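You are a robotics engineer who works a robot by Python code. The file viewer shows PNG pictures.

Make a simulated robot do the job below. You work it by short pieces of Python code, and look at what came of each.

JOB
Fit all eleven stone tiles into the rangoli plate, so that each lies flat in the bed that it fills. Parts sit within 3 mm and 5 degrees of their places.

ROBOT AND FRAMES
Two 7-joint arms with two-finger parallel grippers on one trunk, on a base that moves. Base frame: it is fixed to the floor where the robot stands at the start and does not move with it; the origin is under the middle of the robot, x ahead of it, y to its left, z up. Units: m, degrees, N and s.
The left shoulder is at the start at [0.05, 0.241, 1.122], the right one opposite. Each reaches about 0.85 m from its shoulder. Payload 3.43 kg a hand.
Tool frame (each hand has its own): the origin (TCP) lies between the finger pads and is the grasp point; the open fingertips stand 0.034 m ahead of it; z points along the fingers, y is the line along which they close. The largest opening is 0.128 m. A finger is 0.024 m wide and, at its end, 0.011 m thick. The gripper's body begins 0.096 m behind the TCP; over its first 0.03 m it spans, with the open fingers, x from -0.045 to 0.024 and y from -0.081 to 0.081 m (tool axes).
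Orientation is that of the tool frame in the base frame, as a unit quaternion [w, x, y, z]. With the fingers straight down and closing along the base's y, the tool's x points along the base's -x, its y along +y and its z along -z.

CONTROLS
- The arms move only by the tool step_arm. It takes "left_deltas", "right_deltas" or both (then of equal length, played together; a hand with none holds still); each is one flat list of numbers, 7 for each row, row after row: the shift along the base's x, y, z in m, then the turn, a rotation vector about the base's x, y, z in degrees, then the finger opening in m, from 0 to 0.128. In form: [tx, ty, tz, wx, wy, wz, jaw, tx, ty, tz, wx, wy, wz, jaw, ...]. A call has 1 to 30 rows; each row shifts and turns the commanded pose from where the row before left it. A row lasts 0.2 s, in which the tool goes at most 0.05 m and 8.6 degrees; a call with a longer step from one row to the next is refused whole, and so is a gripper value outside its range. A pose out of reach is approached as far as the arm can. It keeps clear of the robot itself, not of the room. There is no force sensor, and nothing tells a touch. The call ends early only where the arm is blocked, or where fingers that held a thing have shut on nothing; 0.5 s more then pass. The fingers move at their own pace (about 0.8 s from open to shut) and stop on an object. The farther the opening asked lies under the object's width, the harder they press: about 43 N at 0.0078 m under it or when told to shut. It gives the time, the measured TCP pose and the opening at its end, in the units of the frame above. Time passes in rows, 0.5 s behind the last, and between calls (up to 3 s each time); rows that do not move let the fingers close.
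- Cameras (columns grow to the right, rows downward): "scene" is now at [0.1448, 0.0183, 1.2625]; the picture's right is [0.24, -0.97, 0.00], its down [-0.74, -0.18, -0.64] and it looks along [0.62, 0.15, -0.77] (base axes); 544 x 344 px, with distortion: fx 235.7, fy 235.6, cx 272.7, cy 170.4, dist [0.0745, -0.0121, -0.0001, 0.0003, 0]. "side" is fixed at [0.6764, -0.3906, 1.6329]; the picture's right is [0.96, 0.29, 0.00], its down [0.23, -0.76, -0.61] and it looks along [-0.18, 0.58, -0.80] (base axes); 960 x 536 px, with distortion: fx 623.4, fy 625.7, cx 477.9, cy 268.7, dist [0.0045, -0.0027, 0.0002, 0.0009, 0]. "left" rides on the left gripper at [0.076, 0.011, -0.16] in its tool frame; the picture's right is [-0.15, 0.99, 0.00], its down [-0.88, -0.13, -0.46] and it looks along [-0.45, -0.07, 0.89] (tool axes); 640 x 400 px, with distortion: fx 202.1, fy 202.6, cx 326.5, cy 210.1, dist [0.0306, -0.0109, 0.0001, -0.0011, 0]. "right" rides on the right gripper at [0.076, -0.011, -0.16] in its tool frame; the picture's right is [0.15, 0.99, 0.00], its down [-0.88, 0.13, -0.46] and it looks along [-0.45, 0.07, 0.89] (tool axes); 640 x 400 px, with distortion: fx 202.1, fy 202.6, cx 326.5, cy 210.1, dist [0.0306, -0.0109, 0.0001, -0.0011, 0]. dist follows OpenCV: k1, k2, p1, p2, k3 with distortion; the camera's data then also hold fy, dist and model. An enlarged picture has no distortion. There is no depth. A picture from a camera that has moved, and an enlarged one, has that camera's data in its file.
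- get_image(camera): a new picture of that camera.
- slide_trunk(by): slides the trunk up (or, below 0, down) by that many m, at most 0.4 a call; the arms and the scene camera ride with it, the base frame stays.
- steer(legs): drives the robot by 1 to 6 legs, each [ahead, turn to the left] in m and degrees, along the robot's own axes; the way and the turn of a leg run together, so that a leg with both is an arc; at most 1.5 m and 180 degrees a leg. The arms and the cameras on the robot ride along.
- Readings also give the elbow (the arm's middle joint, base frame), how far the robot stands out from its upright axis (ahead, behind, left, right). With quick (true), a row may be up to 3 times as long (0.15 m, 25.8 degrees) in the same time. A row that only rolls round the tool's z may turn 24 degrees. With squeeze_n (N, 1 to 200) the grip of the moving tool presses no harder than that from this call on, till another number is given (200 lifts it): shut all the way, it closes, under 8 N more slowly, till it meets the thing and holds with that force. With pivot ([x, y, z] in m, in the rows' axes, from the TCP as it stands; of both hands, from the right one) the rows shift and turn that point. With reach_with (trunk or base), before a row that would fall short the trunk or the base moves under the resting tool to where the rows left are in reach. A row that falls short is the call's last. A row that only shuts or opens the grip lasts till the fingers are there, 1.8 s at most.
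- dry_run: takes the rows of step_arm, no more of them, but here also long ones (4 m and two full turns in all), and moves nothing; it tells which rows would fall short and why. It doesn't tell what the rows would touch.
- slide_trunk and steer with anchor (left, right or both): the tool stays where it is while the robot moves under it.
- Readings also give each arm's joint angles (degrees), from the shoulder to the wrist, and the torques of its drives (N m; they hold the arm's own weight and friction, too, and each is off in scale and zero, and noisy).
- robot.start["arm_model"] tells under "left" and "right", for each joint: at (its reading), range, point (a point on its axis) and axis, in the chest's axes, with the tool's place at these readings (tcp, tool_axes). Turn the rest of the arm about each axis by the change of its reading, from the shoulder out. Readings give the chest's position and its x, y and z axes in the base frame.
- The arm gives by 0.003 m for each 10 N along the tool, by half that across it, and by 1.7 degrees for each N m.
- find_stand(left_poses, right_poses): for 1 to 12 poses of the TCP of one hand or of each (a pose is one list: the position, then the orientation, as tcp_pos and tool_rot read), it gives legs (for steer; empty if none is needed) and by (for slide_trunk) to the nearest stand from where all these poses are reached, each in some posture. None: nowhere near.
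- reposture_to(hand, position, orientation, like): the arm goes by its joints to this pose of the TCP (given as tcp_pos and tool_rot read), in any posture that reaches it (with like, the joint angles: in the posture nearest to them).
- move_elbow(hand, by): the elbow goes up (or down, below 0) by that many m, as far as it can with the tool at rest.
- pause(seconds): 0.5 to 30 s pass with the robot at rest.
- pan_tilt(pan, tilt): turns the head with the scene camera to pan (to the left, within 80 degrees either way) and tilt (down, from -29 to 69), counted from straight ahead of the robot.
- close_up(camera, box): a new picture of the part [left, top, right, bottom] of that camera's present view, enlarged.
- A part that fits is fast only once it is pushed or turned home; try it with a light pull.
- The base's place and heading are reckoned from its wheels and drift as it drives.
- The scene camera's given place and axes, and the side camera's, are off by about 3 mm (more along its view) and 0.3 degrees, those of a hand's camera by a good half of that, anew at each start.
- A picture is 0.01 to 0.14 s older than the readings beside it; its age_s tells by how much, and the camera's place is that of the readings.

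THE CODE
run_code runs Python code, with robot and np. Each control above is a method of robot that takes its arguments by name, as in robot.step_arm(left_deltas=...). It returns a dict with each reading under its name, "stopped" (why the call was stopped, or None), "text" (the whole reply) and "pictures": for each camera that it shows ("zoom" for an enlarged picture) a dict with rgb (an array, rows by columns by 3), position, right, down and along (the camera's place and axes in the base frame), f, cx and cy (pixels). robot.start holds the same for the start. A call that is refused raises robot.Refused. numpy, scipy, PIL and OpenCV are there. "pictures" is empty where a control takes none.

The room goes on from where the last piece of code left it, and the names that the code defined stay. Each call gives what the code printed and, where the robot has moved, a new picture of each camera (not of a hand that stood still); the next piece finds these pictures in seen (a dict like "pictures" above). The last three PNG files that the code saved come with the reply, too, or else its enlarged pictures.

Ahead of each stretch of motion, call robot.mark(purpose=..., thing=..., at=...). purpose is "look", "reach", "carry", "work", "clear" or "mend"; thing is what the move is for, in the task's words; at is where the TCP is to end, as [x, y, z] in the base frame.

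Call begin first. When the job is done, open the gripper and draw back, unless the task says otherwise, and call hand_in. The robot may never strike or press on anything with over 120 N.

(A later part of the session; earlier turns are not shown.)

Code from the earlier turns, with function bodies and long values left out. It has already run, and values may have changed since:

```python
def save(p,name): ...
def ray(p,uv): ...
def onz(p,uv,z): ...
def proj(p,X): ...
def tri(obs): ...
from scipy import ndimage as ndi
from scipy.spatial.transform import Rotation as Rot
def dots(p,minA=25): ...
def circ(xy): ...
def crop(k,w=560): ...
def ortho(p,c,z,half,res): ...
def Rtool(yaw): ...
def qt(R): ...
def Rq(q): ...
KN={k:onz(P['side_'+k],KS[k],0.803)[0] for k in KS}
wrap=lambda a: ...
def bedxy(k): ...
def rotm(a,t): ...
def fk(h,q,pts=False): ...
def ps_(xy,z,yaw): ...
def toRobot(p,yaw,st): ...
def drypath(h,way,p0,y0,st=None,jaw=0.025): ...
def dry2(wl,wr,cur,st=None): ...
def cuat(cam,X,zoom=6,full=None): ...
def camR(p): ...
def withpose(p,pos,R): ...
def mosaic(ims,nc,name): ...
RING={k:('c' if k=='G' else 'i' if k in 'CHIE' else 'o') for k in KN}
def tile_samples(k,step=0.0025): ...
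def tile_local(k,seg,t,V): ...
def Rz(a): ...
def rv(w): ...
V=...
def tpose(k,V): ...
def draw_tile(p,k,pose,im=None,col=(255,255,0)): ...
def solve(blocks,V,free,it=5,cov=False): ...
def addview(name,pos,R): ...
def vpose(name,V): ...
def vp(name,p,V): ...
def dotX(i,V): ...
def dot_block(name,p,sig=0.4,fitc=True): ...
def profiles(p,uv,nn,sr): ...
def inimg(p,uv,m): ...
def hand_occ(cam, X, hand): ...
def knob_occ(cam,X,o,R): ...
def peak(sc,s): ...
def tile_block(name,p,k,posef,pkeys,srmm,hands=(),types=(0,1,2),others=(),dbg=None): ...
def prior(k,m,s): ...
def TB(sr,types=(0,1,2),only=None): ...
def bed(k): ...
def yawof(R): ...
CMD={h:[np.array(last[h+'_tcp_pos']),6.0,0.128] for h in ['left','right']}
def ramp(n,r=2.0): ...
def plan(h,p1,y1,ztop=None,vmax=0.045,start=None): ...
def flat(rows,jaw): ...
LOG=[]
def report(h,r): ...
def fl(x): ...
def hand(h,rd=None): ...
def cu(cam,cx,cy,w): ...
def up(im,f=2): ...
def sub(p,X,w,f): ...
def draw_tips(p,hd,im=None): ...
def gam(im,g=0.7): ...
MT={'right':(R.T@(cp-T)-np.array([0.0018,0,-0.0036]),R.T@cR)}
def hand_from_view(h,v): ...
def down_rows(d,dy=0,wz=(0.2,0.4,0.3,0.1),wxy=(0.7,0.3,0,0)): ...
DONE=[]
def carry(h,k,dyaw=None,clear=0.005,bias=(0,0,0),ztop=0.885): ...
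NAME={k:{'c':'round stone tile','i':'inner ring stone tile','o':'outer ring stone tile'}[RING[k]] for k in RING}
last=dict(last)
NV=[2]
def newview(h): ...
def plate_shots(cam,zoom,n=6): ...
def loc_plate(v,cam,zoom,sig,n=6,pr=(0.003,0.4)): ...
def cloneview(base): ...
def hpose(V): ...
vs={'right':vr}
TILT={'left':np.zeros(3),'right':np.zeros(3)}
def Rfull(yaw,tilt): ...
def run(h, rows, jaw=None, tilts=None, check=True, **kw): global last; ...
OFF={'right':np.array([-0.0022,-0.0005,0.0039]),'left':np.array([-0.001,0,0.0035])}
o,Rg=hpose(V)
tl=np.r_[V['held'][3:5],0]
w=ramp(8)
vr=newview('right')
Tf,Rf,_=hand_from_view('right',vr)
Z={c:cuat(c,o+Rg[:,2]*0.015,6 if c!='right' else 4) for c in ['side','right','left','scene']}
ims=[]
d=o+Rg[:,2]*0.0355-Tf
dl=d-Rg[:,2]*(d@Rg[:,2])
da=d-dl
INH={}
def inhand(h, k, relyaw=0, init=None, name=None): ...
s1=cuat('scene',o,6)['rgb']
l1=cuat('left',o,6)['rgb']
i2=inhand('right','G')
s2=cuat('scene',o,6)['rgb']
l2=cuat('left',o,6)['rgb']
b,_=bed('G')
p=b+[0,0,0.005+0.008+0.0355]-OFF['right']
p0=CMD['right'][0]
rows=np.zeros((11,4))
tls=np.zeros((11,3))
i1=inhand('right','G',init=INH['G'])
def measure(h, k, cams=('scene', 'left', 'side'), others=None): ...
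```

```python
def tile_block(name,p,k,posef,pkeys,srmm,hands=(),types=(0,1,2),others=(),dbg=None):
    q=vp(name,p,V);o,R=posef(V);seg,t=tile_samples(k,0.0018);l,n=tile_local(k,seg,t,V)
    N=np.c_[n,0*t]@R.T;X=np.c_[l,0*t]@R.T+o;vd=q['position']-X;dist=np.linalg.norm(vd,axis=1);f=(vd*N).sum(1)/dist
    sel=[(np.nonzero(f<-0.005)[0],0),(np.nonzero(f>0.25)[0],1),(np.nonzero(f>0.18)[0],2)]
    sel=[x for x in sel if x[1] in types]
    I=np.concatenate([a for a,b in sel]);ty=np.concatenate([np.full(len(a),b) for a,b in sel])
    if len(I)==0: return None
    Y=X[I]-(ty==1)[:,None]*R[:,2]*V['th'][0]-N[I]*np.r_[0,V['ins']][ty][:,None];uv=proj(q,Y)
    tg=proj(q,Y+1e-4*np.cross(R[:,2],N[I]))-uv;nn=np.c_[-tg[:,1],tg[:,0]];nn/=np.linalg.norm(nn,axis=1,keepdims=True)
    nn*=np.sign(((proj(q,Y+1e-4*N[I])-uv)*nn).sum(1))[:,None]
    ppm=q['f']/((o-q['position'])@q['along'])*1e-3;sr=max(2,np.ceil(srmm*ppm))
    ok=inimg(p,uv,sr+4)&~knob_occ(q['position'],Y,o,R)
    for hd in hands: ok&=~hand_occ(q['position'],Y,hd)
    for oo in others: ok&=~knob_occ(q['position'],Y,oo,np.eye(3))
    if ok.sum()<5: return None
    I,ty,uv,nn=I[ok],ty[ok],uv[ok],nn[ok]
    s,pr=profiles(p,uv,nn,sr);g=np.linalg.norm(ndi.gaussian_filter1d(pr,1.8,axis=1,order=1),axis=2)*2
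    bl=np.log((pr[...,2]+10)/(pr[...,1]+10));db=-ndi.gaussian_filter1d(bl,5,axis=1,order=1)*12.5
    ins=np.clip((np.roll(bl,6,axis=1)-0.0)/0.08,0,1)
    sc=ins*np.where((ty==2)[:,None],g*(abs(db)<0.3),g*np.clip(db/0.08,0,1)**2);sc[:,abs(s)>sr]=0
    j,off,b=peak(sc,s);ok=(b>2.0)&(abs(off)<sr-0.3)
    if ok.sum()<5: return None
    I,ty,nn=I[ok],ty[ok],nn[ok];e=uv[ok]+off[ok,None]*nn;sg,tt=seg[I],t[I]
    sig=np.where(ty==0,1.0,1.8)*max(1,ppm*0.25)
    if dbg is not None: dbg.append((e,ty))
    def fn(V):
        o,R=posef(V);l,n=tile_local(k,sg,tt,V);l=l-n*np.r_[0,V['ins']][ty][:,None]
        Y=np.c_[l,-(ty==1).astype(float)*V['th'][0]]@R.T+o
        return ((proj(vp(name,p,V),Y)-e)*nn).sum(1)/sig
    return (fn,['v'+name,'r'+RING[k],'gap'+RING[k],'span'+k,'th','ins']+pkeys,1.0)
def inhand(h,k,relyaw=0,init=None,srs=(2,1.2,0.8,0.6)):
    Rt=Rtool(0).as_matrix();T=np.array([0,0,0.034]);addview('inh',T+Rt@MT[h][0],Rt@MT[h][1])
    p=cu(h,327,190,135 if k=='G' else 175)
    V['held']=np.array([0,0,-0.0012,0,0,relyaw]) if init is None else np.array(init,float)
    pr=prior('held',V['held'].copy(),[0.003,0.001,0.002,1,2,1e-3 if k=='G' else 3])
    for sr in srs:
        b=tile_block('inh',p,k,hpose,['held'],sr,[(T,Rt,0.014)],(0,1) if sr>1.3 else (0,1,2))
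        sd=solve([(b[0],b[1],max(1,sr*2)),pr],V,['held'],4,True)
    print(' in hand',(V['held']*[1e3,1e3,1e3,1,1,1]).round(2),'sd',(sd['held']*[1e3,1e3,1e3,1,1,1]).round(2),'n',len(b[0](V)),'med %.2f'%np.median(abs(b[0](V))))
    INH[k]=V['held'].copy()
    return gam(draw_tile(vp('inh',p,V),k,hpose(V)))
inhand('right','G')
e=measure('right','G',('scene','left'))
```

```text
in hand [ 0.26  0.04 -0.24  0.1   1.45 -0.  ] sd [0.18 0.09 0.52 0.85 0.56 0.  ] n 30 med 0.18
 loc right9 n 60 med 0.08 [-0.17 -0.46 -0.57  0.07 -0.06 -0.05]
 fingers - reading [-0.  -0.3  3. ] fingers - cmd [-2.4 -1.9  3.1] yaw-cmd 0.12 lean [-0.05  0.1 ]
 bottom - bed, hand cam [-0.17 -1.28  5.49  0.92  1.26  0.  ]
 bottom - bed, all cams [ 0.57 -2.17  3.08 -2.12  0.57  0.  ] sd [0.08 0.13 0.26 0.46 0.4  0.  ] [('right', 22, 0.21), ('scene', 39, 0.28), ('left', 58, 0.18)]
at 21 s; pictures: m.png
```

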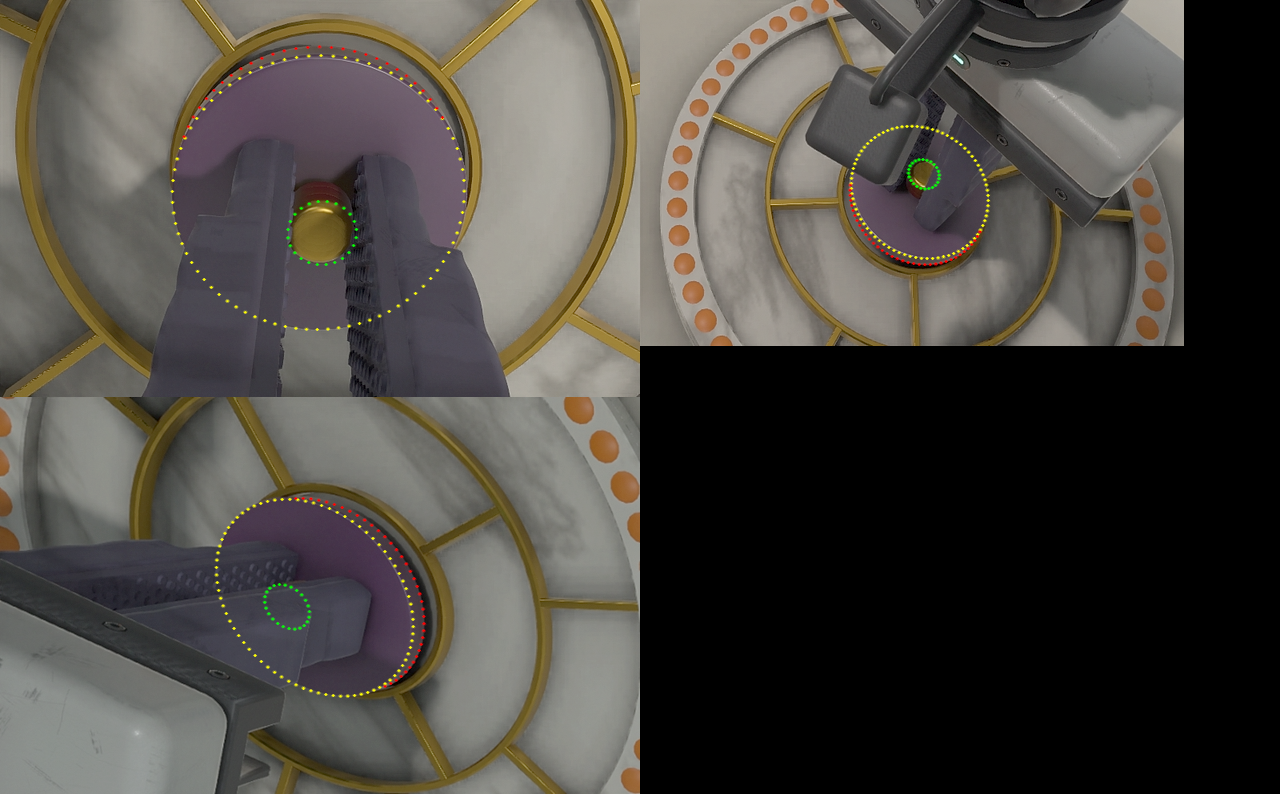

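```python
def measure(h,k,cams=('scene','left','side')):
    vr=newview(h);loc_plate(vr,h,3,0.7);vs[h]=vr
    for c in cams:
        vs[c]=cloneview(vs[c]);loc_plate(vs[c],c,{'scene':2.5,'side':4}.get(c,2.8),0.4,1,(0.002,0.1) if c!='side' else (0.0002,0.02))
    Tf,Rf,op=hand_from_view(h,vr);U=Rf@Rtool(0).as_matrix().T
    V['held']=INH[k].copy();o,R=hpose(V);o=Tf+0.034*Rf[:,2]+U@o;R=U@R
    V['held']=np.array([*o,-np.degrees(R[1,2]),np.degrees(R[0,2]),0 if k=='G' else np.degrees(np.arctan2(R[1,0],R[0,0]))])
    b,a=bed(k)
    def err(): 
        o,R=hpose(V);return np.r_[(o-R[:,2]*0.008-b)*1e3,V['held'][3:5],0 if k=='G' else wrap(V['held'][5]-a)].round(2)
    print(' fingers - reading',((Tf-last[h+'_tcp_pos'])*1e3).round(1),'fingers - cmd',((Tf-CMD[h][0])*1e3).round(1),'yaw-cmd %.2f'%wrap(yawof(Rf)-CMD[h][1]),'lean',np.degrees(Rf[:2,2]).round(2));print(' bottom - bed, hand cam',err())
    Z={h:cu(h,327,190,135 if k=='G' else 175)}
    for c in cams: Z[c]=cuat(c,o,6 if c!='scene' else 4.5)
    pr=prior('held',V['held'].copy(),[0.002,0.002,0.001,0.5,0.5,1e-3 if k=='G' else 2])
    oth=[bed(j)[0] for j in DONE]
    for sr in [1.0,0.7,0.6]:
        tb=[tile_block(vs[c],Z[c],k,hpose,['held'],sr,[(Tf,Rf,op)],others=oth) for c in Z]
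        sd=solve([x for x in tb if x]+[pr],V,['held'],4,True)
    print(' bottom - bed, all cams',err(),'sd',(sd['held']*[1e3,1e3,1e3,1,1,1]).round(2),[(c,len(x[0](V)),round(float(np.median(abs(x[0](V)))),2)) for c,x in zip(Z,tb) if x])
    ims=[gam(draw_tile(vp(vs[c],Z[c],V),k,hpose(V))) for c in Z]
    ims=[i if i.shape[1]<=640 else i[70:470,160:800] for i in ims]
    mosaic(ims,2,'m.png');return err()
INH['G']=np.array([0.00037,-0.00004,-0.0014,0,0,0])
e=measure('right','G',('scene','left'))
```

```text
loc right10 n 60 med 0.07 [-0.17 -0.45 -0.56  0.07 -0.06 -0.05]
 loc scene11 n 25 med 0.12 [ 0.48  0.12 -1.24 -0.03  0.02 -0.01]
 loc left12 n 44 med 0.22 [ 0.25 -0.19 -0.76 -0.05 -0.01  0.04]
 fingers - reading [-0.  -0.3  3. ] fingers - cmd [-2.4 -1.9  3.1] yaw-cmd 0.12 lean [-0.05  0.1 ]
 bottom - bed, hand cam [ 0.05 -1.51  4.33  0.1   0.05  0.  ]
 bottom - bed, all cams [ 0.59 -1.96  3.14 -0.6   0.1   0.  ] sd [0.07 0.11 0.23 0.34 0.31 0.  ] [('right', 26, 0.22), ('scene', 35, 0.17), ('left', 54, 0.14)]
at 21 s; pictures: m.png
```

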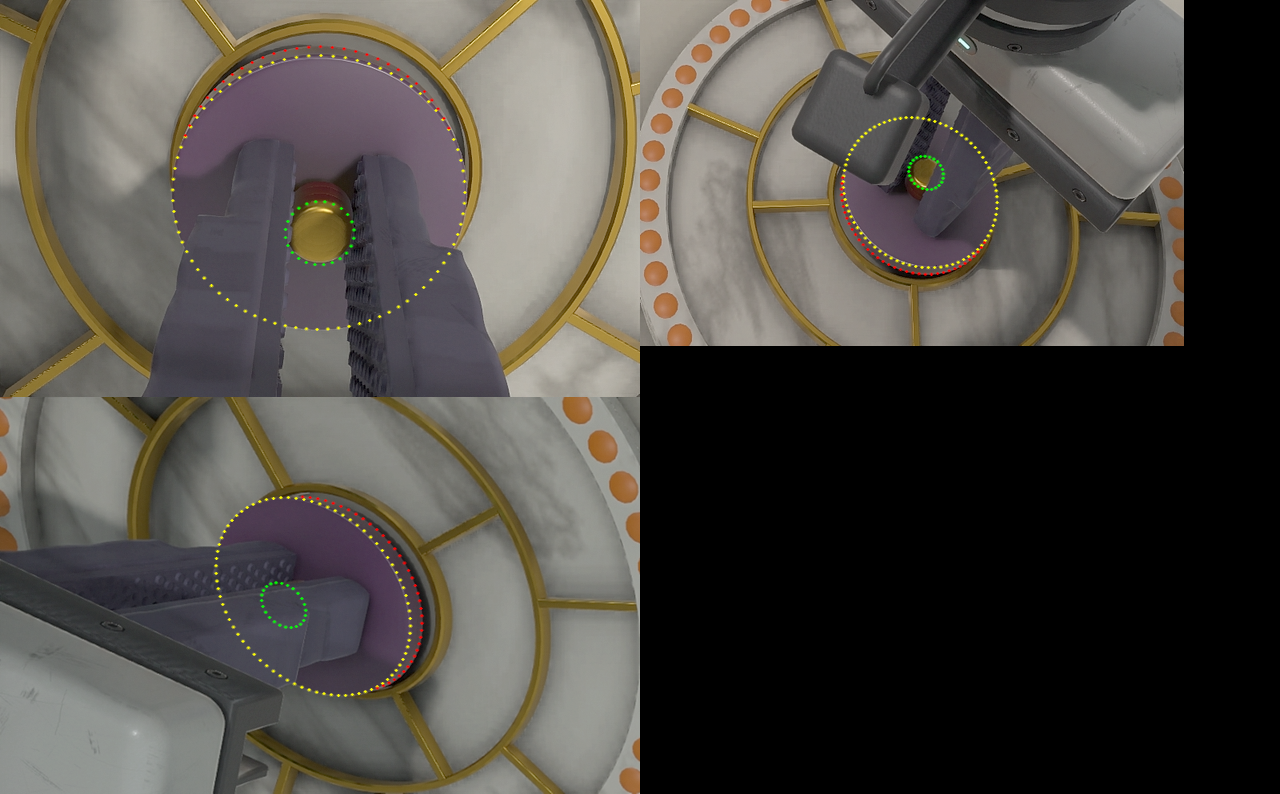

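```python
r=run('right',[[-0.0004,0.00185,-0.0015,0]],0)
e=measure('right','G',('scene','left'))
```

```text
right t 21.5 stopped None tcp [0.5896, 0.22, 0.845] err mm [-1.9 -1.9 -0.4] yaw err 0.17 tilt [-0.11  0.03] open 0.0132 
   q [87.2, 19.7, -94.9, 115.1, -94.8, 85.8, -48.3] tau [12.55, 0.19, 4.87, 0.89, 0.03, 0.04, 0.07] chest z 1.1204
 loc right13 n 57 med 0.08 [-0.88 -0.16  0.15  0.09 -0.09 -0.05]
 loc scene14 n 25 med 0.15 [ 0.09  0.23  0.01 -0.02  0.01 -0.  ]
 loc left15 n 44 med 0.14 [-0.16  0.35 -0.01 -0.02 -0.02 -0.01]
 fingers - reading [-0.6  0.   3.7] fingers - cmd [-2.5 -1.9  3.3] yaw-cmd 0.13 lean [-0.02  0.12]
 bottom - bed, hand cam [-0.43  0.36  2.98  0.12  0.02  0.  ]
 bottom - bed, all cams [ 0.01  0.18  2.19 -0.4   0.18  0.  ] sd [0.08 0.1  0.21 0.34 0.31 0.  ] [('right', 25, 0.31), ('scene', 38, 0.28), ('left', 51, 0.19)]
at 22 s; pictures: scene, side, m.png
```

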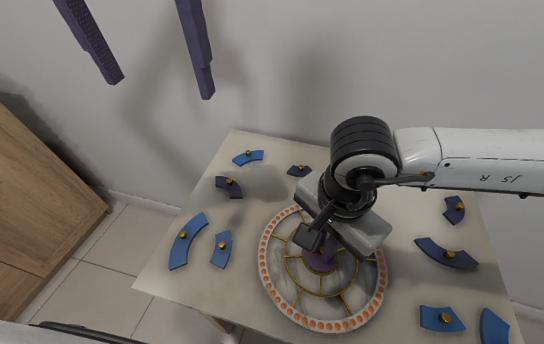

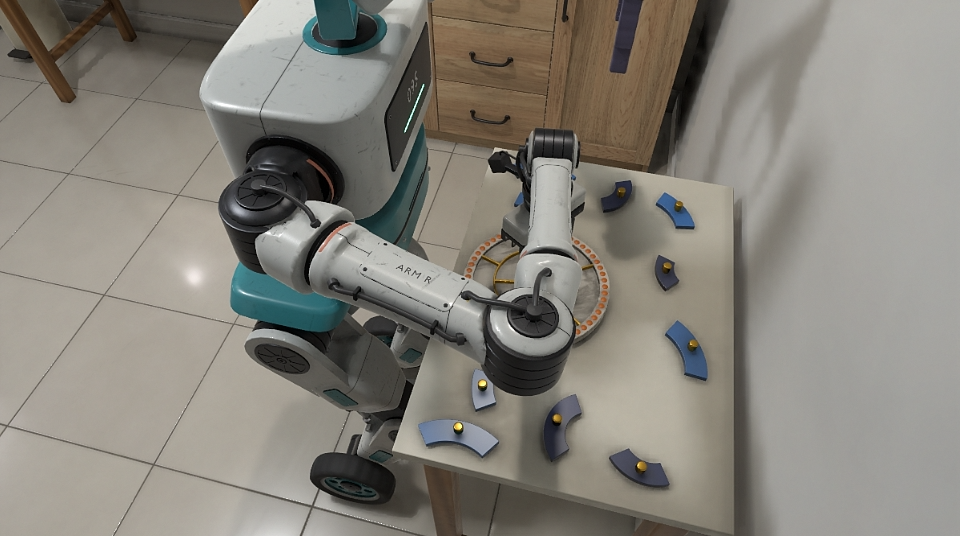

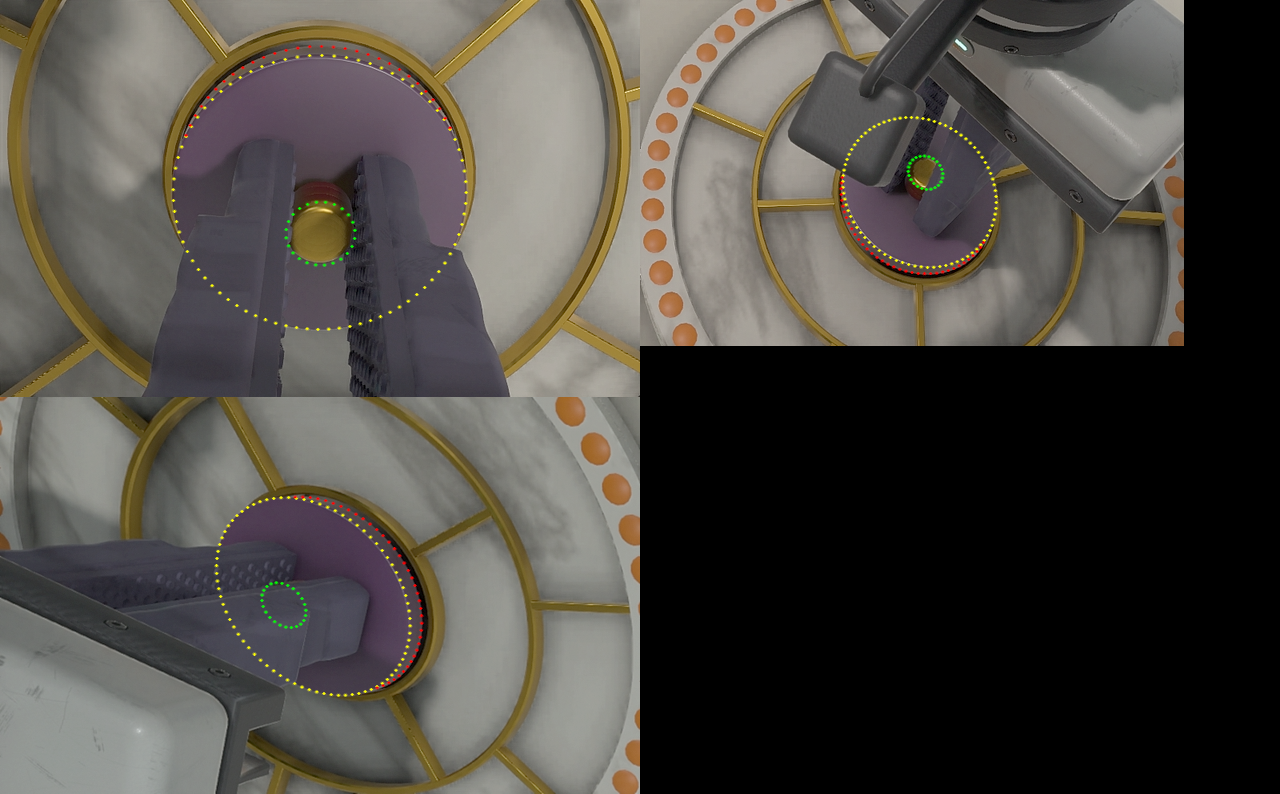

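```python
r=run('right',[[0.0001,-0.0002,-0.003,0],[0,0,-0.0045,0],[0,0,-0.0025,0]],0)
e=measure('right','G',('scene','left'))
```

```text
right t 22.4 stopped None tcp [0.5886, 0.2193, 0.8361] err mm [-3.  -2.4  0.7] yaw err 0.17 tilt [-0.08  0.14] open 0.0132 
   q [86.4, 19.7, -95.7, 114.8, -96.0, 85.1, -48.4] tau [12.99, -0.57, 4.84, 1.14, -0.06, -0.06, 0.03] chest z 1.1205
 loc right16 n 57 med 0.10 [ 0.55  0.63  0.52  0.02 -0.05 -0.05]
 loc scene17 n 26 med 0.14 [-0.09  0.08  0.   -0.02 -0.01  0.  ]
 loc left18 n 44 med 0.11 [-0.12 -0.13  0.27  0.02 -0.01 -0.01]
 fingers - reading [0.7 0.6 4.1] fingers - cmd [-2.3 -1.8  4.7] yaw-cmd 0.12 lean [-0.03  0.16]
 bottom - bed, hand cam [-0.12  0.3  -5.57  0.16  0.03  0.  ]
 bottom - bed, all cams [ 0.11  0.18 -4.68 -0.02  0.38  0.  ] sd [0.09 0.11 0.27 0.41 0.34 0.  ] [('right', 26, 0.39), ('scene', 32, 0.43), ('left', 21, 0.55)]
at 22 s; pictures: scene, right, side, m.png
```

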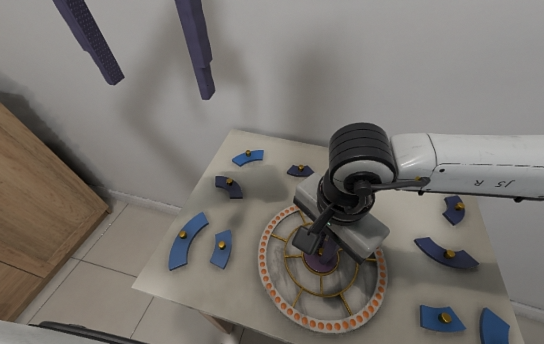

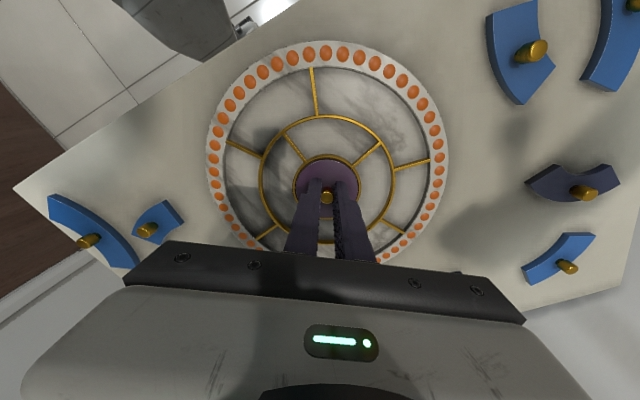

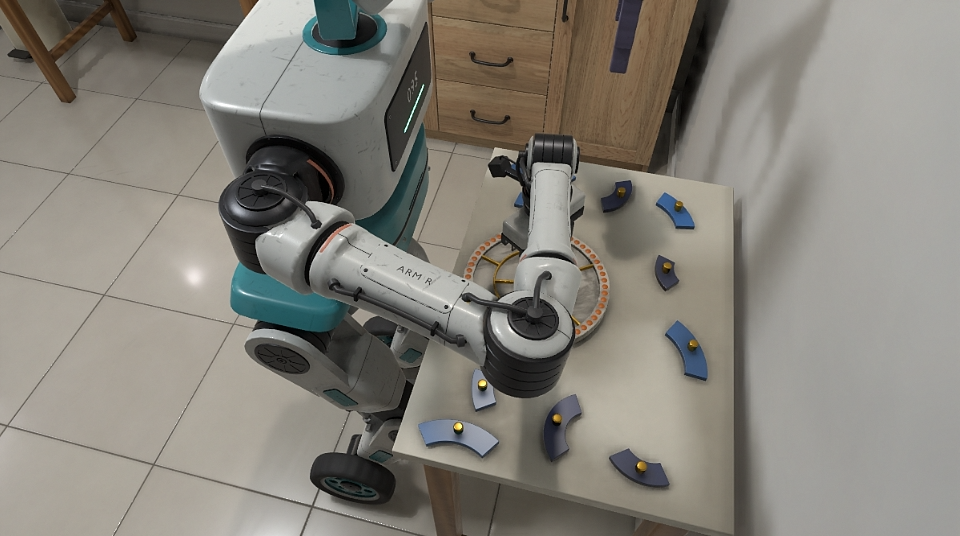

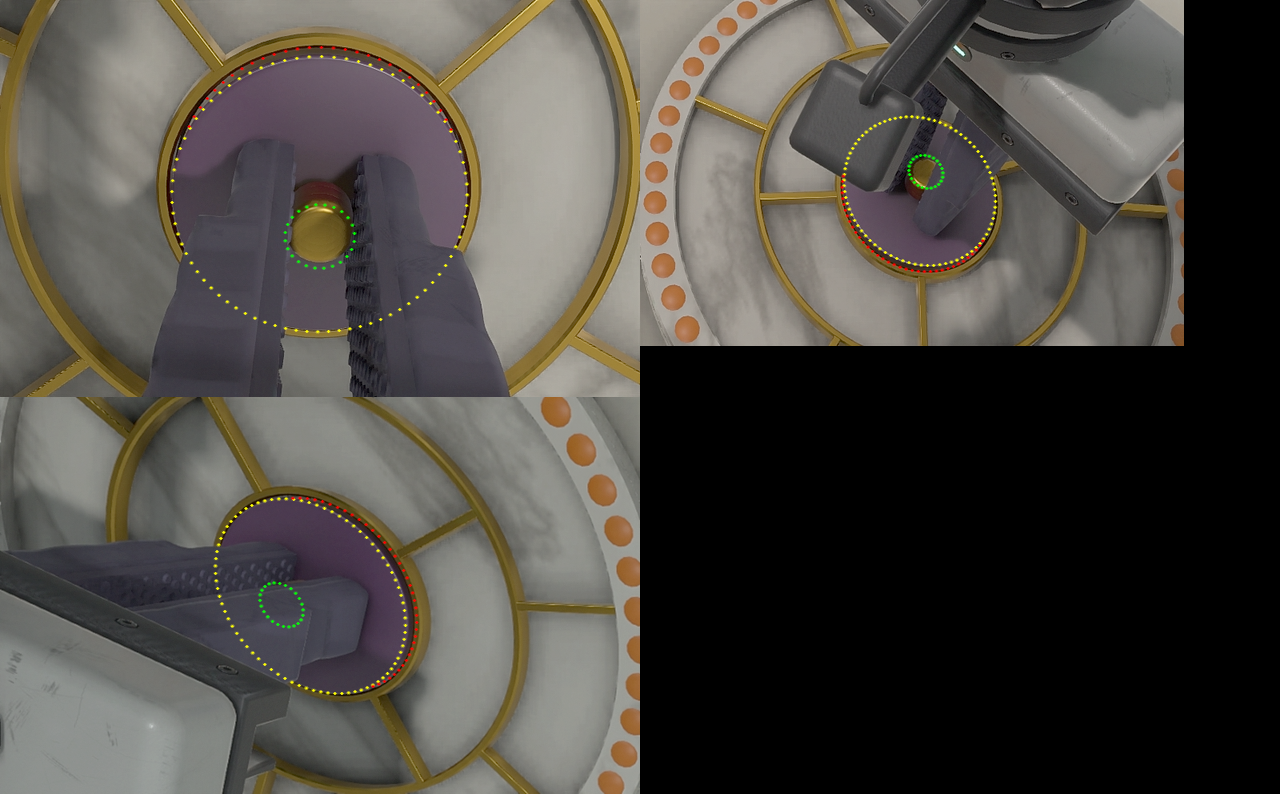

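```python
OC={'right':np.array([-0.0025,-0.0018,0.0034])}   # fingers in the picture world minus my commanded place
def newview(h):
    NV[0]+=1;v=h+str(NV[0]);T=CMD[h][0]+OC[h];R=Rfull(CMD[h][1],TILT[h]);m=MT[h];addview(v,T+R@m[0],R@m[1]);return v
def release(h,k):
    robot.mark(purpose='clear',thing=NAME[k],at=fl(CMD[h][0]))
    run(h,[[0,0,0,0]],0.024);DONE.append(k)
    assert last[h+'_opening']>0.019
def reach(h,k,yaw,ztop=0.885):
    o,_=tpose(k,V);p=o+[0,0,0.034+0.026]-OC[h]
    robot.mark(purpose='reach',thing=NAME[k],at=fl(p-[0,0,0.025]))
    return run(h,plan(h,p,yaw,ztop),0.024)
def pregrasp(h,k):
    v=newview(h);vs[h]=v;full=robot.get_image(camera=h)['pictures'][h];q=vp(v,full,V)
    hd=[(CMD[h][0]+OC[h],Rfull(CMD[h][1],TILT[h]),CMD[h][2])]
    ims={}
    for j in KN:
        o=tpose(j,V)[0]
        if j in DONE or np.linalg.norm(o-q['position'])>0.4 or (o-q['position'])@q['along']<0.08: continue
        p=cuat(h,o,3.5,q)
        if p is not None: ims[j]=p
    ps=[cuat(h,X,3,q) for X in dotX(np.arange(6)*9,V) if (X-q['position'])@q['along']>0.08 and not hand_occ(q['position'],X[None],hd[0])[0]]
    ps=[p for p in ps if p is not None]
    pr=prior('v'+v,np.zeros(6),[0.002,0.002,0.001,0.15,0.15,0.2])
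    for sr in [2.5,1.5,0.8,0.6]:
        tb={j:tile_block(v,p,j,lambda V,j=j:tpose(j,V),[],sr,hd,(0,1) if sr>1 else (0,1,2)) for j,p in ims.items()}
        db=[b for b in [dot_block(v,p,0.8,False) for p in ps] if b]
        sd=solve([(b[0],b[1],max(1,2*sr)) for b in tb.values() if b]+[(b[0],b[1],max(2.5,4*sr)) for b in db]+[pr],V,['v'+v],3,True)
    Tf,Rf,_=hand_from_view(h,v)
    print(' view',{j:(len(b[0](V)),round(float(np.median(abs(b[0](V)))),2)) for j,b in tb.items() if b},'dots',[(len(b[0](V))//2,round(float(np.median(abs(b[0](V)))),2)) for b in db],'sdz %.2f'%(sd['v'+v][2]*1e3))
    d=tpose(k,V)[0]-(Tf+0.034*Rf[:,2])
    print(' fingers - cmd',((Tf-CMD[h][0])*1e3).round(1),'lean',np.degrees(Rf[:2,2]).round(2),'tile - tips',(d*1e3).round(1))
    return d,gam(draw_tile(vp(v,ims[k],V),k,tpose(k,V)))
def seat(k,cams,hs=()):
    b,a=bed(k);a=0 if k=='G' else a;V['held']=np.array([*(b+[0,0,0.0015]),0,0,a]);pr=prior('held',V['held'].copy(),[0.002,0.002,0.003,3,3,1e-3 if k=='G' else 2])
    Z={c:cuat(c,b,6 if c!='scene' else 4.5) for c in cams};oth=[bed(j)[0] for j in DONE if j!=k]
    for sr in [1.2,0.8,0.6]:
        tb=[tile_block(vs[c],Z[c],k,hpose,['held'],sr,hs,(0,2),oth) for c in Z]
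        sd=solve([x for x in tb if x]+[pr],V,['held'],4,True)
    print(' seat',k,'top - bed',np.r_[(V['held'][:3]-b)*1e3,V['held'][3:5],wrap(V['held'][5]-a)].round(2),'sd',(sd['held']*[1e3,1e3,1e3,1,1,1]).round(2),[(c,len(x[0](V)),round(float(np.median(abs(x[0](V)))),2)) for c,x in zip(Z,tb) if x])
    ims=[gam(Z[c]['rgb']) for c in Z]
    return [i if i.shape[1]<=640 else i[70:470,160:800] for i in ims]
def reloc(cams):
    for c in cams:
        vs[c]=cloneview(vs[c]);loc_plate(vs[c],c,{'scene':2.5,'side':4}.get(c,2.8),0.4,1,(0.002,0.1) if c!='side' else (0.0002,0.02))
release('right','G');reach('right','H',CMD['right'][1])
d,im=pregrasp('right','H')
reloc(['scene','left','side']);mosaic([im]+seat('G',['scene','left','side']),2,'m.png')
```

```text
right t 23.1 stopped None tcp [0.5892, 0.2204, 0.8356] err mm [-2.4 -1.3  0.2] yaw err 0.17 tilt [-0.08  0.14] open 0.0241 
   q [86.3, 19.7, -95.8, 114.8, -96.1, 85.0, -48.3] tau [12.34, 0.09, 5.1, 0.03, 0.05, 0.05, 0.04] chest z 1.1204
right t 26.4 stopped None tcp [0.8006, -0.0393, 0.8496] err mm [-1.2 -1.3  1.2] yaw err 0.17 tilt [-0.11  0.03] open 0.0241 
   q [86.1, 49.4, -91.1, 84.7, -92.0, 85.7, -108.6] tau [15.17, 1.23, 4.98, 0.32, 0.02, -0.04, 0.08] chest z 1.1244
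 view {'F': (214, 0.1), 'H': (46, 0.16), 'I': (71, 0.08)} dots [] sdz 0.16
 fingers - cmd [-2.6  0.2  5. ] lean [-0.14  0.1 ] tile - tips [  0.2  -2.1 -27.6]
 loc scene20 n 46 med 0.15 [-0.14  0.48  3.49 -0.05 -0.01 -0.03]
 loc left21 n 54 med 0.15 [ 0.08 -0.06  0.1   0.01  0.01 -0.01]
 loc side22 n 54 med 0.14 [-0.02  0.06  0.04 -0.    0.   -0.  ]
 seat G top - bed [ 0.49  0.07  1.93  0.46 -0.44  0.  ] sd [0.07 0.07 0.08 0.21 0.29 0.  ] [('scene', 54, 0.4), ('left', 52, 0.51), ('side', 68, 0.45)]
at 26 s; pictures: scene, right, side, m.png
```

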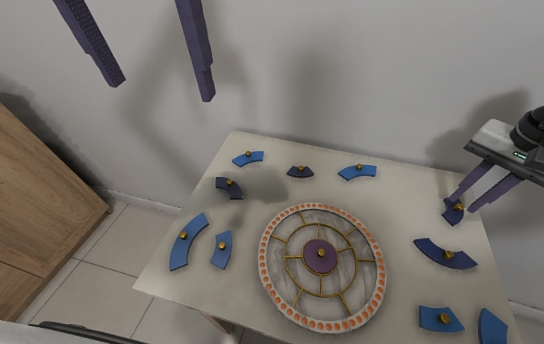

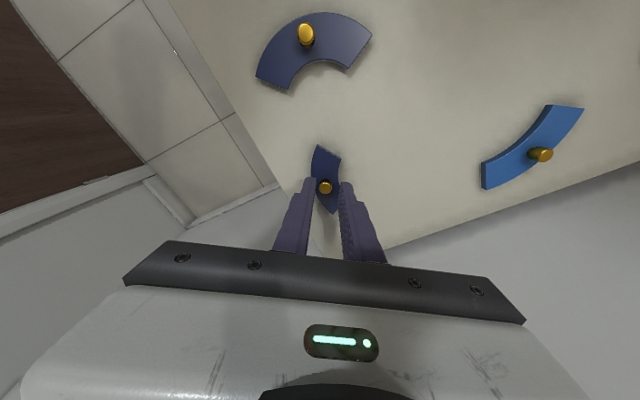

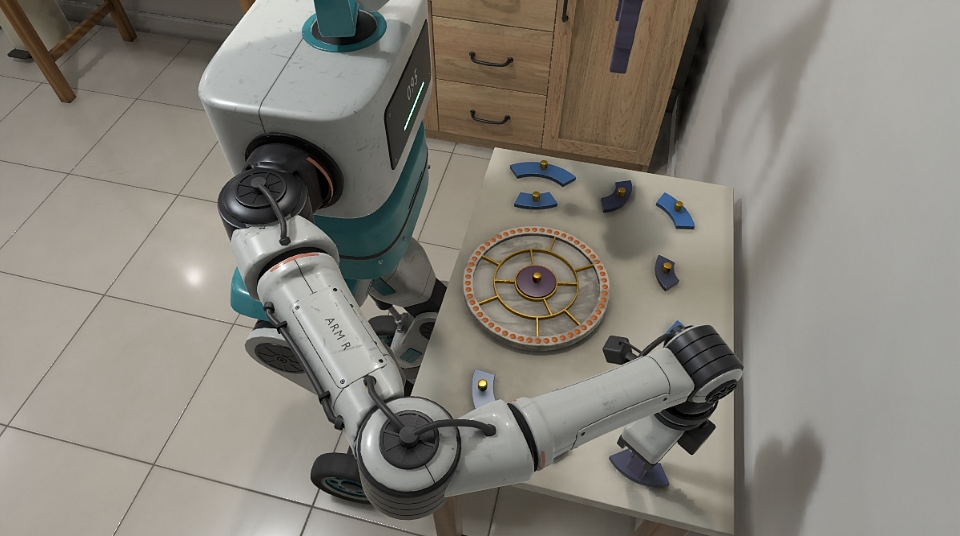

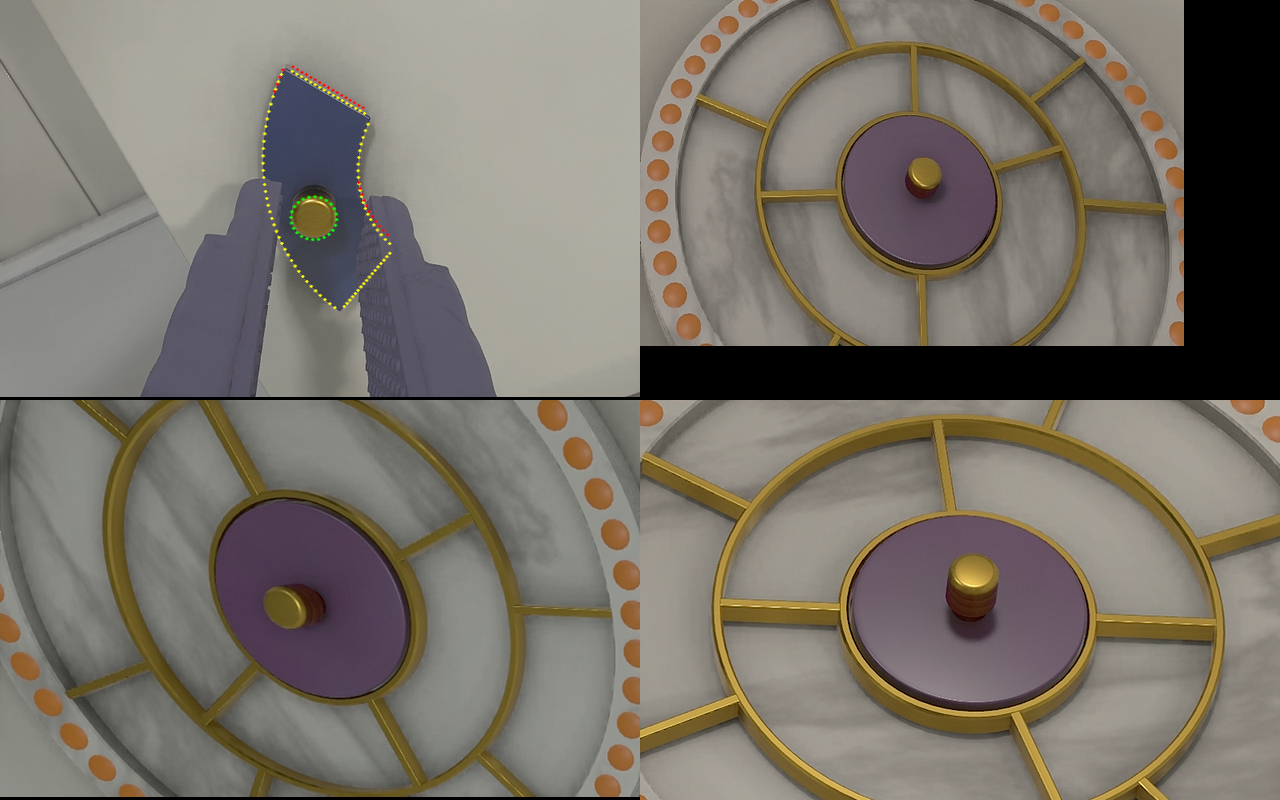

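```python
def grasp(h,k,d,gap=0.001):
    rows=np.vstack([down_rows(d+[0,0,gap]),np.zeros((1,4))])
    run(h,rows,[0.024]*4+[0],squeeze_n=20)
    return inhand(h,k,wrap(V['t'+k][2]-CMD[h][1]))
def carry(h,k,dyaw=None,clear=0.0045,ztop=0.874,vmax=0.034):
    b,a=bed(k);dy=wrap(a-INH[k][5]-CMD[h][1]-YO[h])
    if dyaw is not None: dy=dyaw+wrap(dy-dyaw)
    y=CMD[h][1]+dy
    p=b+[0,0,0.008+clear+0.034]-Rz(y)@np.r_[INH[k][:2],-0.0015]-OC[h]
    robot.mark(purpose='carry',thing=NAME[k],at=fl(p-[0,0,0.0063+clear]))
    return run(h,plan(h,p,y,ztop,vmax),0)
YO={'right':0.12,'left':0}
im=grasp('right','H',d);save(im,'m.png')
```

```text
right t 28.4 stopped None tcp [0.8023, -0.0407, 0.8235] err mm [ 0.3 -0.6  1.6] yaw err 0.17 tilt [0.25 0.05] open 0.0126 
   q [83.4, 49.3, -91.8, 84.0, -93.7, 82.4, -108.9] tau [11.77, 1.15, 3.68, 0.57, 0.23, 0.26, 0.1] chest z 1.1245
 in hand [ -0.06   0.12  -1.97   0.02  -0.05 -69.7 ] sd [1.64 0.59 0.89 0.98 1.15 1.87] n 24 med 0.07
at 28 s; pictures: scene, right, side, m.png
```

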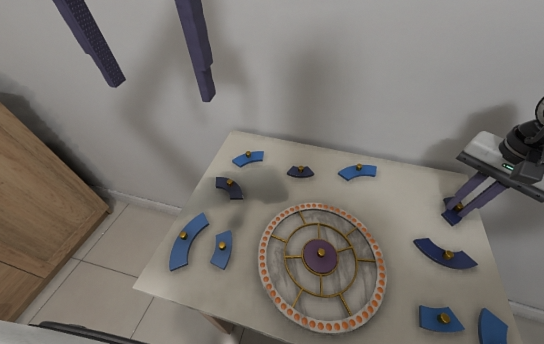

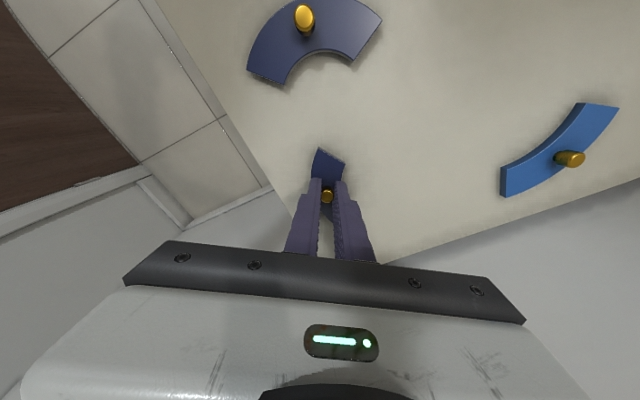

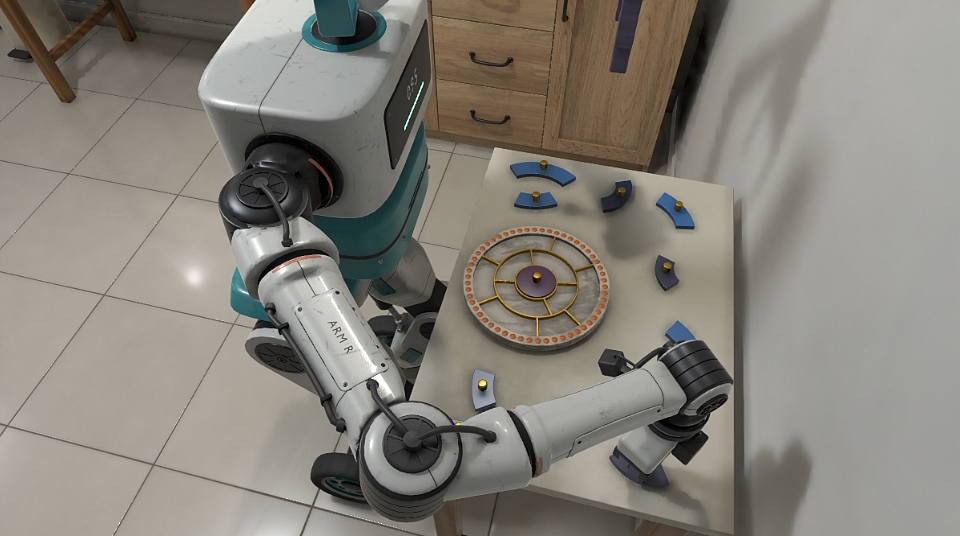

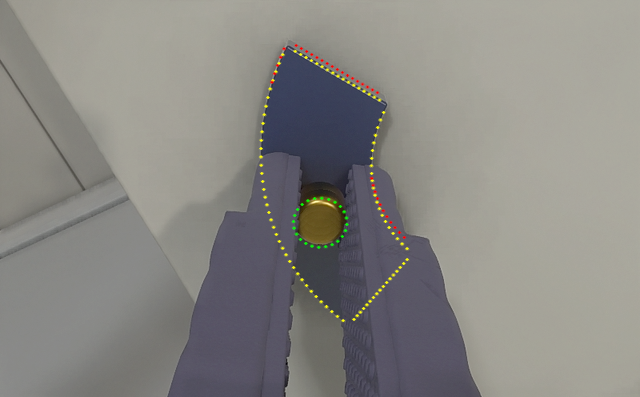

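```python
pa=cu('right',327,190,110)
robot.mark(purpose='carry',thing=NAME['H'],at=fl(bed('H')[0]+[0,0,0.034]))
run('right',[[0,0,0.008,0],[0,0,0.010,0]],0)
pb=cu('right',327,190,110)
im=inhand('right','H',init=INH['H']);mosaic([gam(pa['rgb']),gam(pb['rgb']),im,gam(cuat('side',tpose('H',V)[0]+[0,0,0.02],6)['rgb'][70:470,160:800])],2,'m.png')
```

```text
right t 29.2 stopped None tcp [0.7995, -0.0416, 0.8393] err mm [-2.5 -1.5 -0.6] yaw err 0.03 tilt [0.17 0.19] open 0.0126 
   q [84.8, 49.9, -91.1, 84.9, -92.9, 84.5, -108.7] tau [15.4, 0.55, 5.1, 0.21, 0.13, 0.12, -0.04] chest z 1.1244
 in hand [ -0.03   0.11  -1.86   0.06   0.13 -69.71] sd [1.64 0.59 0.88 0.98 1.14 1.87] n 24 med 0.05
at 29 s; pictures: scene, right, side, m.png
```

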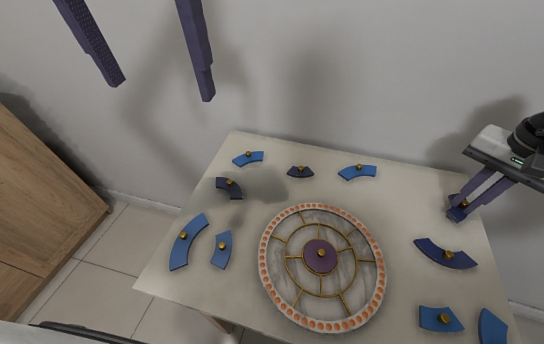

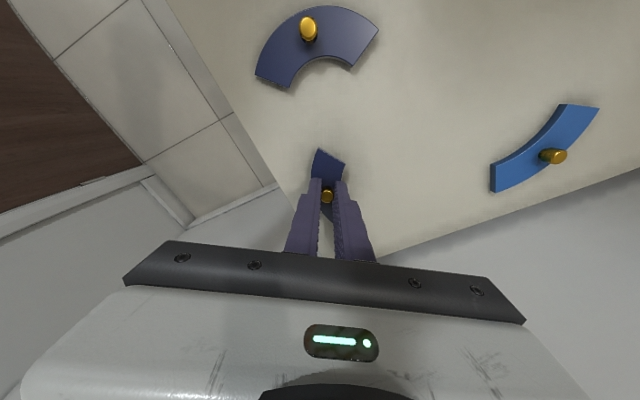

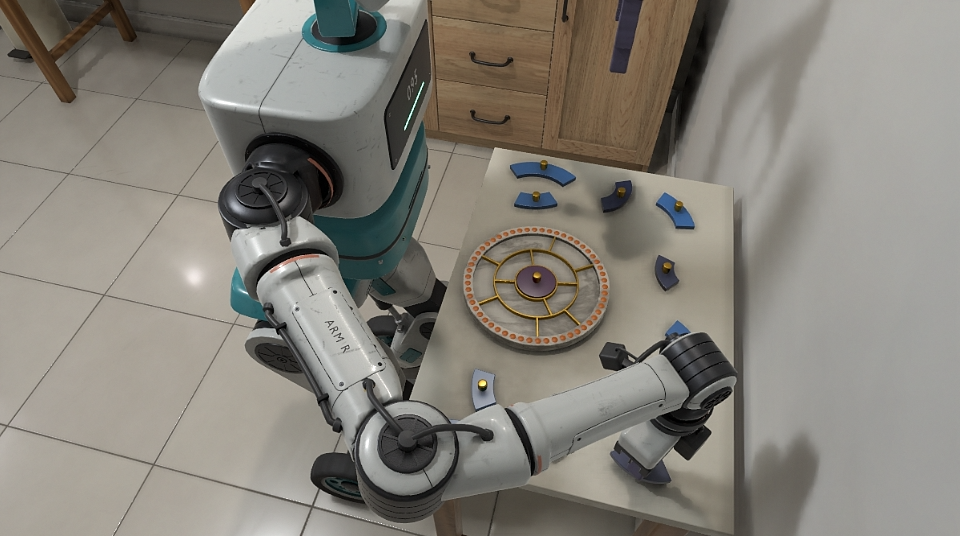

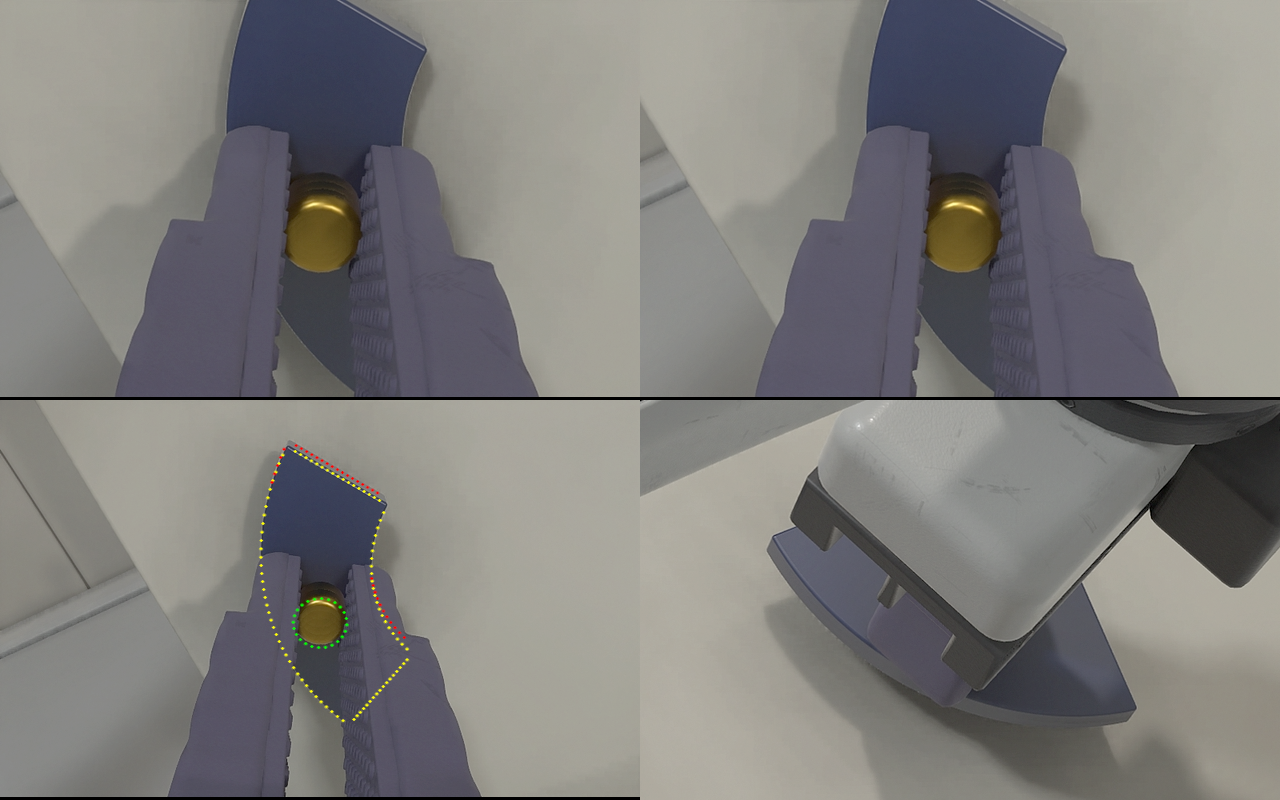

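```python
def tile_block(name,p,k,posef,pkeys,srmm,hands=(),types=(0,1,2),others=(),dbg=None):
    q=vp(name,p,V);o,R=posef(V);seg,t=tile_samples(k,0.0018);l,n=tile_local(k,seg,t,V)
    N=np.c_[n,0*t]@R.T;X=np.c_[l,0*t]@R.T+o;vd=q['position']-X;dist=np.linalg.norm(vd,axis=1);f=(vd*N).sum(1)/dist
    sel=[(np.nonzero(f<0.2)[0],0),(np.nonzero(f>0.3)[0],1),(np.nonzero(f>0.2)[0],2)]
    sel=[x for x in sel if x[1] in types]
    I=np.concatenate([a for a,b in sel]);ty=np.concatenate([np.full(len(a),b) for a,b in sel])
    if len(I)==0: return None
    Y=X[I]-(ty==1)[:,None]*R[:,2]*V['th'][0]-N[I]*np.r_[0,V['ins']][ty][:,None];uv=proj(q,Y)
    tg=proj(q,Y+1e-4*np.cross(R[:,2],N[I]))-uv;nn=np.c_[-tg[:,1],tg[:,0]];nn/=np.linalg.norm(nn,axis=1,keepdims=True)
    nn*=np.sign(((proj(q,Y+1e-4*N[I])-uv)*nn).sum(1))[:,None]
    ppm=q['f']/((o-q['position'])@q['along'])*1e-3;sr=max(2,np.ceil(srmm*ppm))
    ok=inimg(p,uv,sr+4)&~knob_occ(q['position'],Y,o,R)
    for hd in hands: ok&=~hand_occ(q['position'],Y,hd)
    for oo in others: ok&=~knob_occ(q['position'],Y,oo+[0,0,0.002],np.eye(3))
    if ok.sum()<5: return None
    I,ty,uv,nn=I[ok],ty[ok],uv[ok],nn[ok]
    s,pr=profiles(p,uv,nn,sr);g=np.linalg.norm(ndi.gaussian_filter1d(pr,1.8,axis=1,order=1),axis=2)*2
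    bl=np.log((pr[...,2]+10)/(pr[...,1]+10));db=-ndi.gaussian_filter1d(bl,5,axis=1,order=1)*12.5
    ins=np.clip((np.roll(bl,6,axis=1)-0.0)/0.08,0,1)
    sc=ins*np.where((ty==2)[:,None],g*(abs(db)<0.4),g*np.clip(db/0.08,0,1)**2);sc[:,abs(s)>sr]=0
    j,off,b=peak(sc,s);ok=(b>2.0)&(abs(off)<sr-0.3)
    if ok.sum()<5: return None
    I,ty,nn=I[ok],ty[ok],nn[ok];e=uv[ok]+off[ok,None]*nn;sg,tt=seg[I],t[I]
    sig=np.where(ty==0,np.where(f[I]<0,1.0,1.4),1.8)*max(1,ppm*0.25)
    if dbg is not None: dbg.append((e,ty))
    def fn(V):
        o,R=posef(V);l,n=tile_local(k,sg,tt,V);l=l-n*np.r_[0,V['ins']][ty][:,None]
        Y=np.c_[l,-(ty==1).astype(float)*V['th'][0]]@R.T+o
        return ((proj(vp(name,p,V),Y)-e)*nn).sum(1)/sig
    return (fn,['v'+name,'r'+RING[k],'gap'+RING[k],'span'+k,'th','ins']+pkeys,1.0)
def inhand(h,k,relyaw=0,init=None,srs=(2,1.2,0.8,0.6)):
    Rt=Rtool(0).as_matrix();T=np.array([0,0,0.034]);addview('inh',T+Rt@MT[h][0],Rt@MT[h][1])
    p=cu(h,327,190,175)
    V['held']=np.array([0,0,-0.002,0,0,relyaw]) if init is None else np.array(init,float)
    pr=prior('held',[0,0,-0.002,0,0,V['held'][5]],[0.003,0.0004,0.0007,0.5,1,2])
    for sr in srs:
        b=tile_block('inh',p,k,hpose,['held'],sr,[(T,Rt,0.014)],(0,1) if sr>1.3 else (0,1,2))
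        sd=solve([(b[0],b[1],max(1,sr*2)),pr],V,['held'],4,True)
    print(' in hand',(V['held']*[1e3,1e3,1e3,1,1,1]).round(2),'sd',(sd['held']*[1e3,1e3,1e3,1,1,1]).round(2),'n',len(b[0](V)),'med %.2f'%np.median(abs(b[0](V))))
    INH[k]=V['held'].copy()
    return gam(draw_tile(vp('inh',p,V),k,hpose(V)))
inhand('right','H',init=INH['H'])
carry('right','H',vmax=0.028)
inhand('right','H',init=INH['H'],srs=(0.8,0.6))
e=measure('right','H')
```

```text
in hand [ -0.52  -0.02  -1.81  -0.    -0.09 -70.17] sd [0.15 0.13 0.48 0.49 0.7  0.3 ] n 56 med 0.06
right t 33.7 stopped None tcp [0.5437, 0.2439, 0.846] err mm [-2.1 -0.7 -0.9] yaw err 0.27 tilt [-0.02  0.36] open 0.0126 
   q [86.3, 13.7, -94.7, 118.6, -95.9, 86.5, 68.1] tau [12.09, 0.89, 4.4, 0.81, -0.11, -0.03, 0.03] chest z 1.1215
 in hand [ -0.85  -0.19  -0.86   0.1    0.46 -69.95] sd [0.17 0.15 0.56 0.49 0.75 0.32] n 56 med 0.05
 loc right23 n 71 med 0.10 [-0.04 -0.71  0.08  0.26 -0.05  0.16]
 loc scene24 n 28 med 0.26 [ 0.12  0.28 -1.86 -0.01  0.   -0.03]
 loc left25 n 37 med 0.27 [ 1.    0.31 -0.87 -0.09  0.1   0.02]
 loc side26 n 22 med 0.12 [ 0.01  0.    0.01 -0.   -0.    0.01]
 fingers - reading [-0.2 -1.2  4.1] fingers - cmd [-2.2 -1.9  3.2] yaw-cmd 0.16 lean [0.05 0.26]
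 bottom - bed, hand cam [ 0.47  0.46  4.9   0.5  -0.45  0.26]
 bottom - bed, all cams [ 0.61  0.32  4.75  0.46 -0.6   0.06] sd [0.06 0.09 0.22 0.35 0.38 0.12] [('right', 54, 0.4), ('scene', 18, 0.24), ('left', 45, 0.66), ('side', 23, 0.22)]
at 34 s; pictures: scene, right, side, m.png
```

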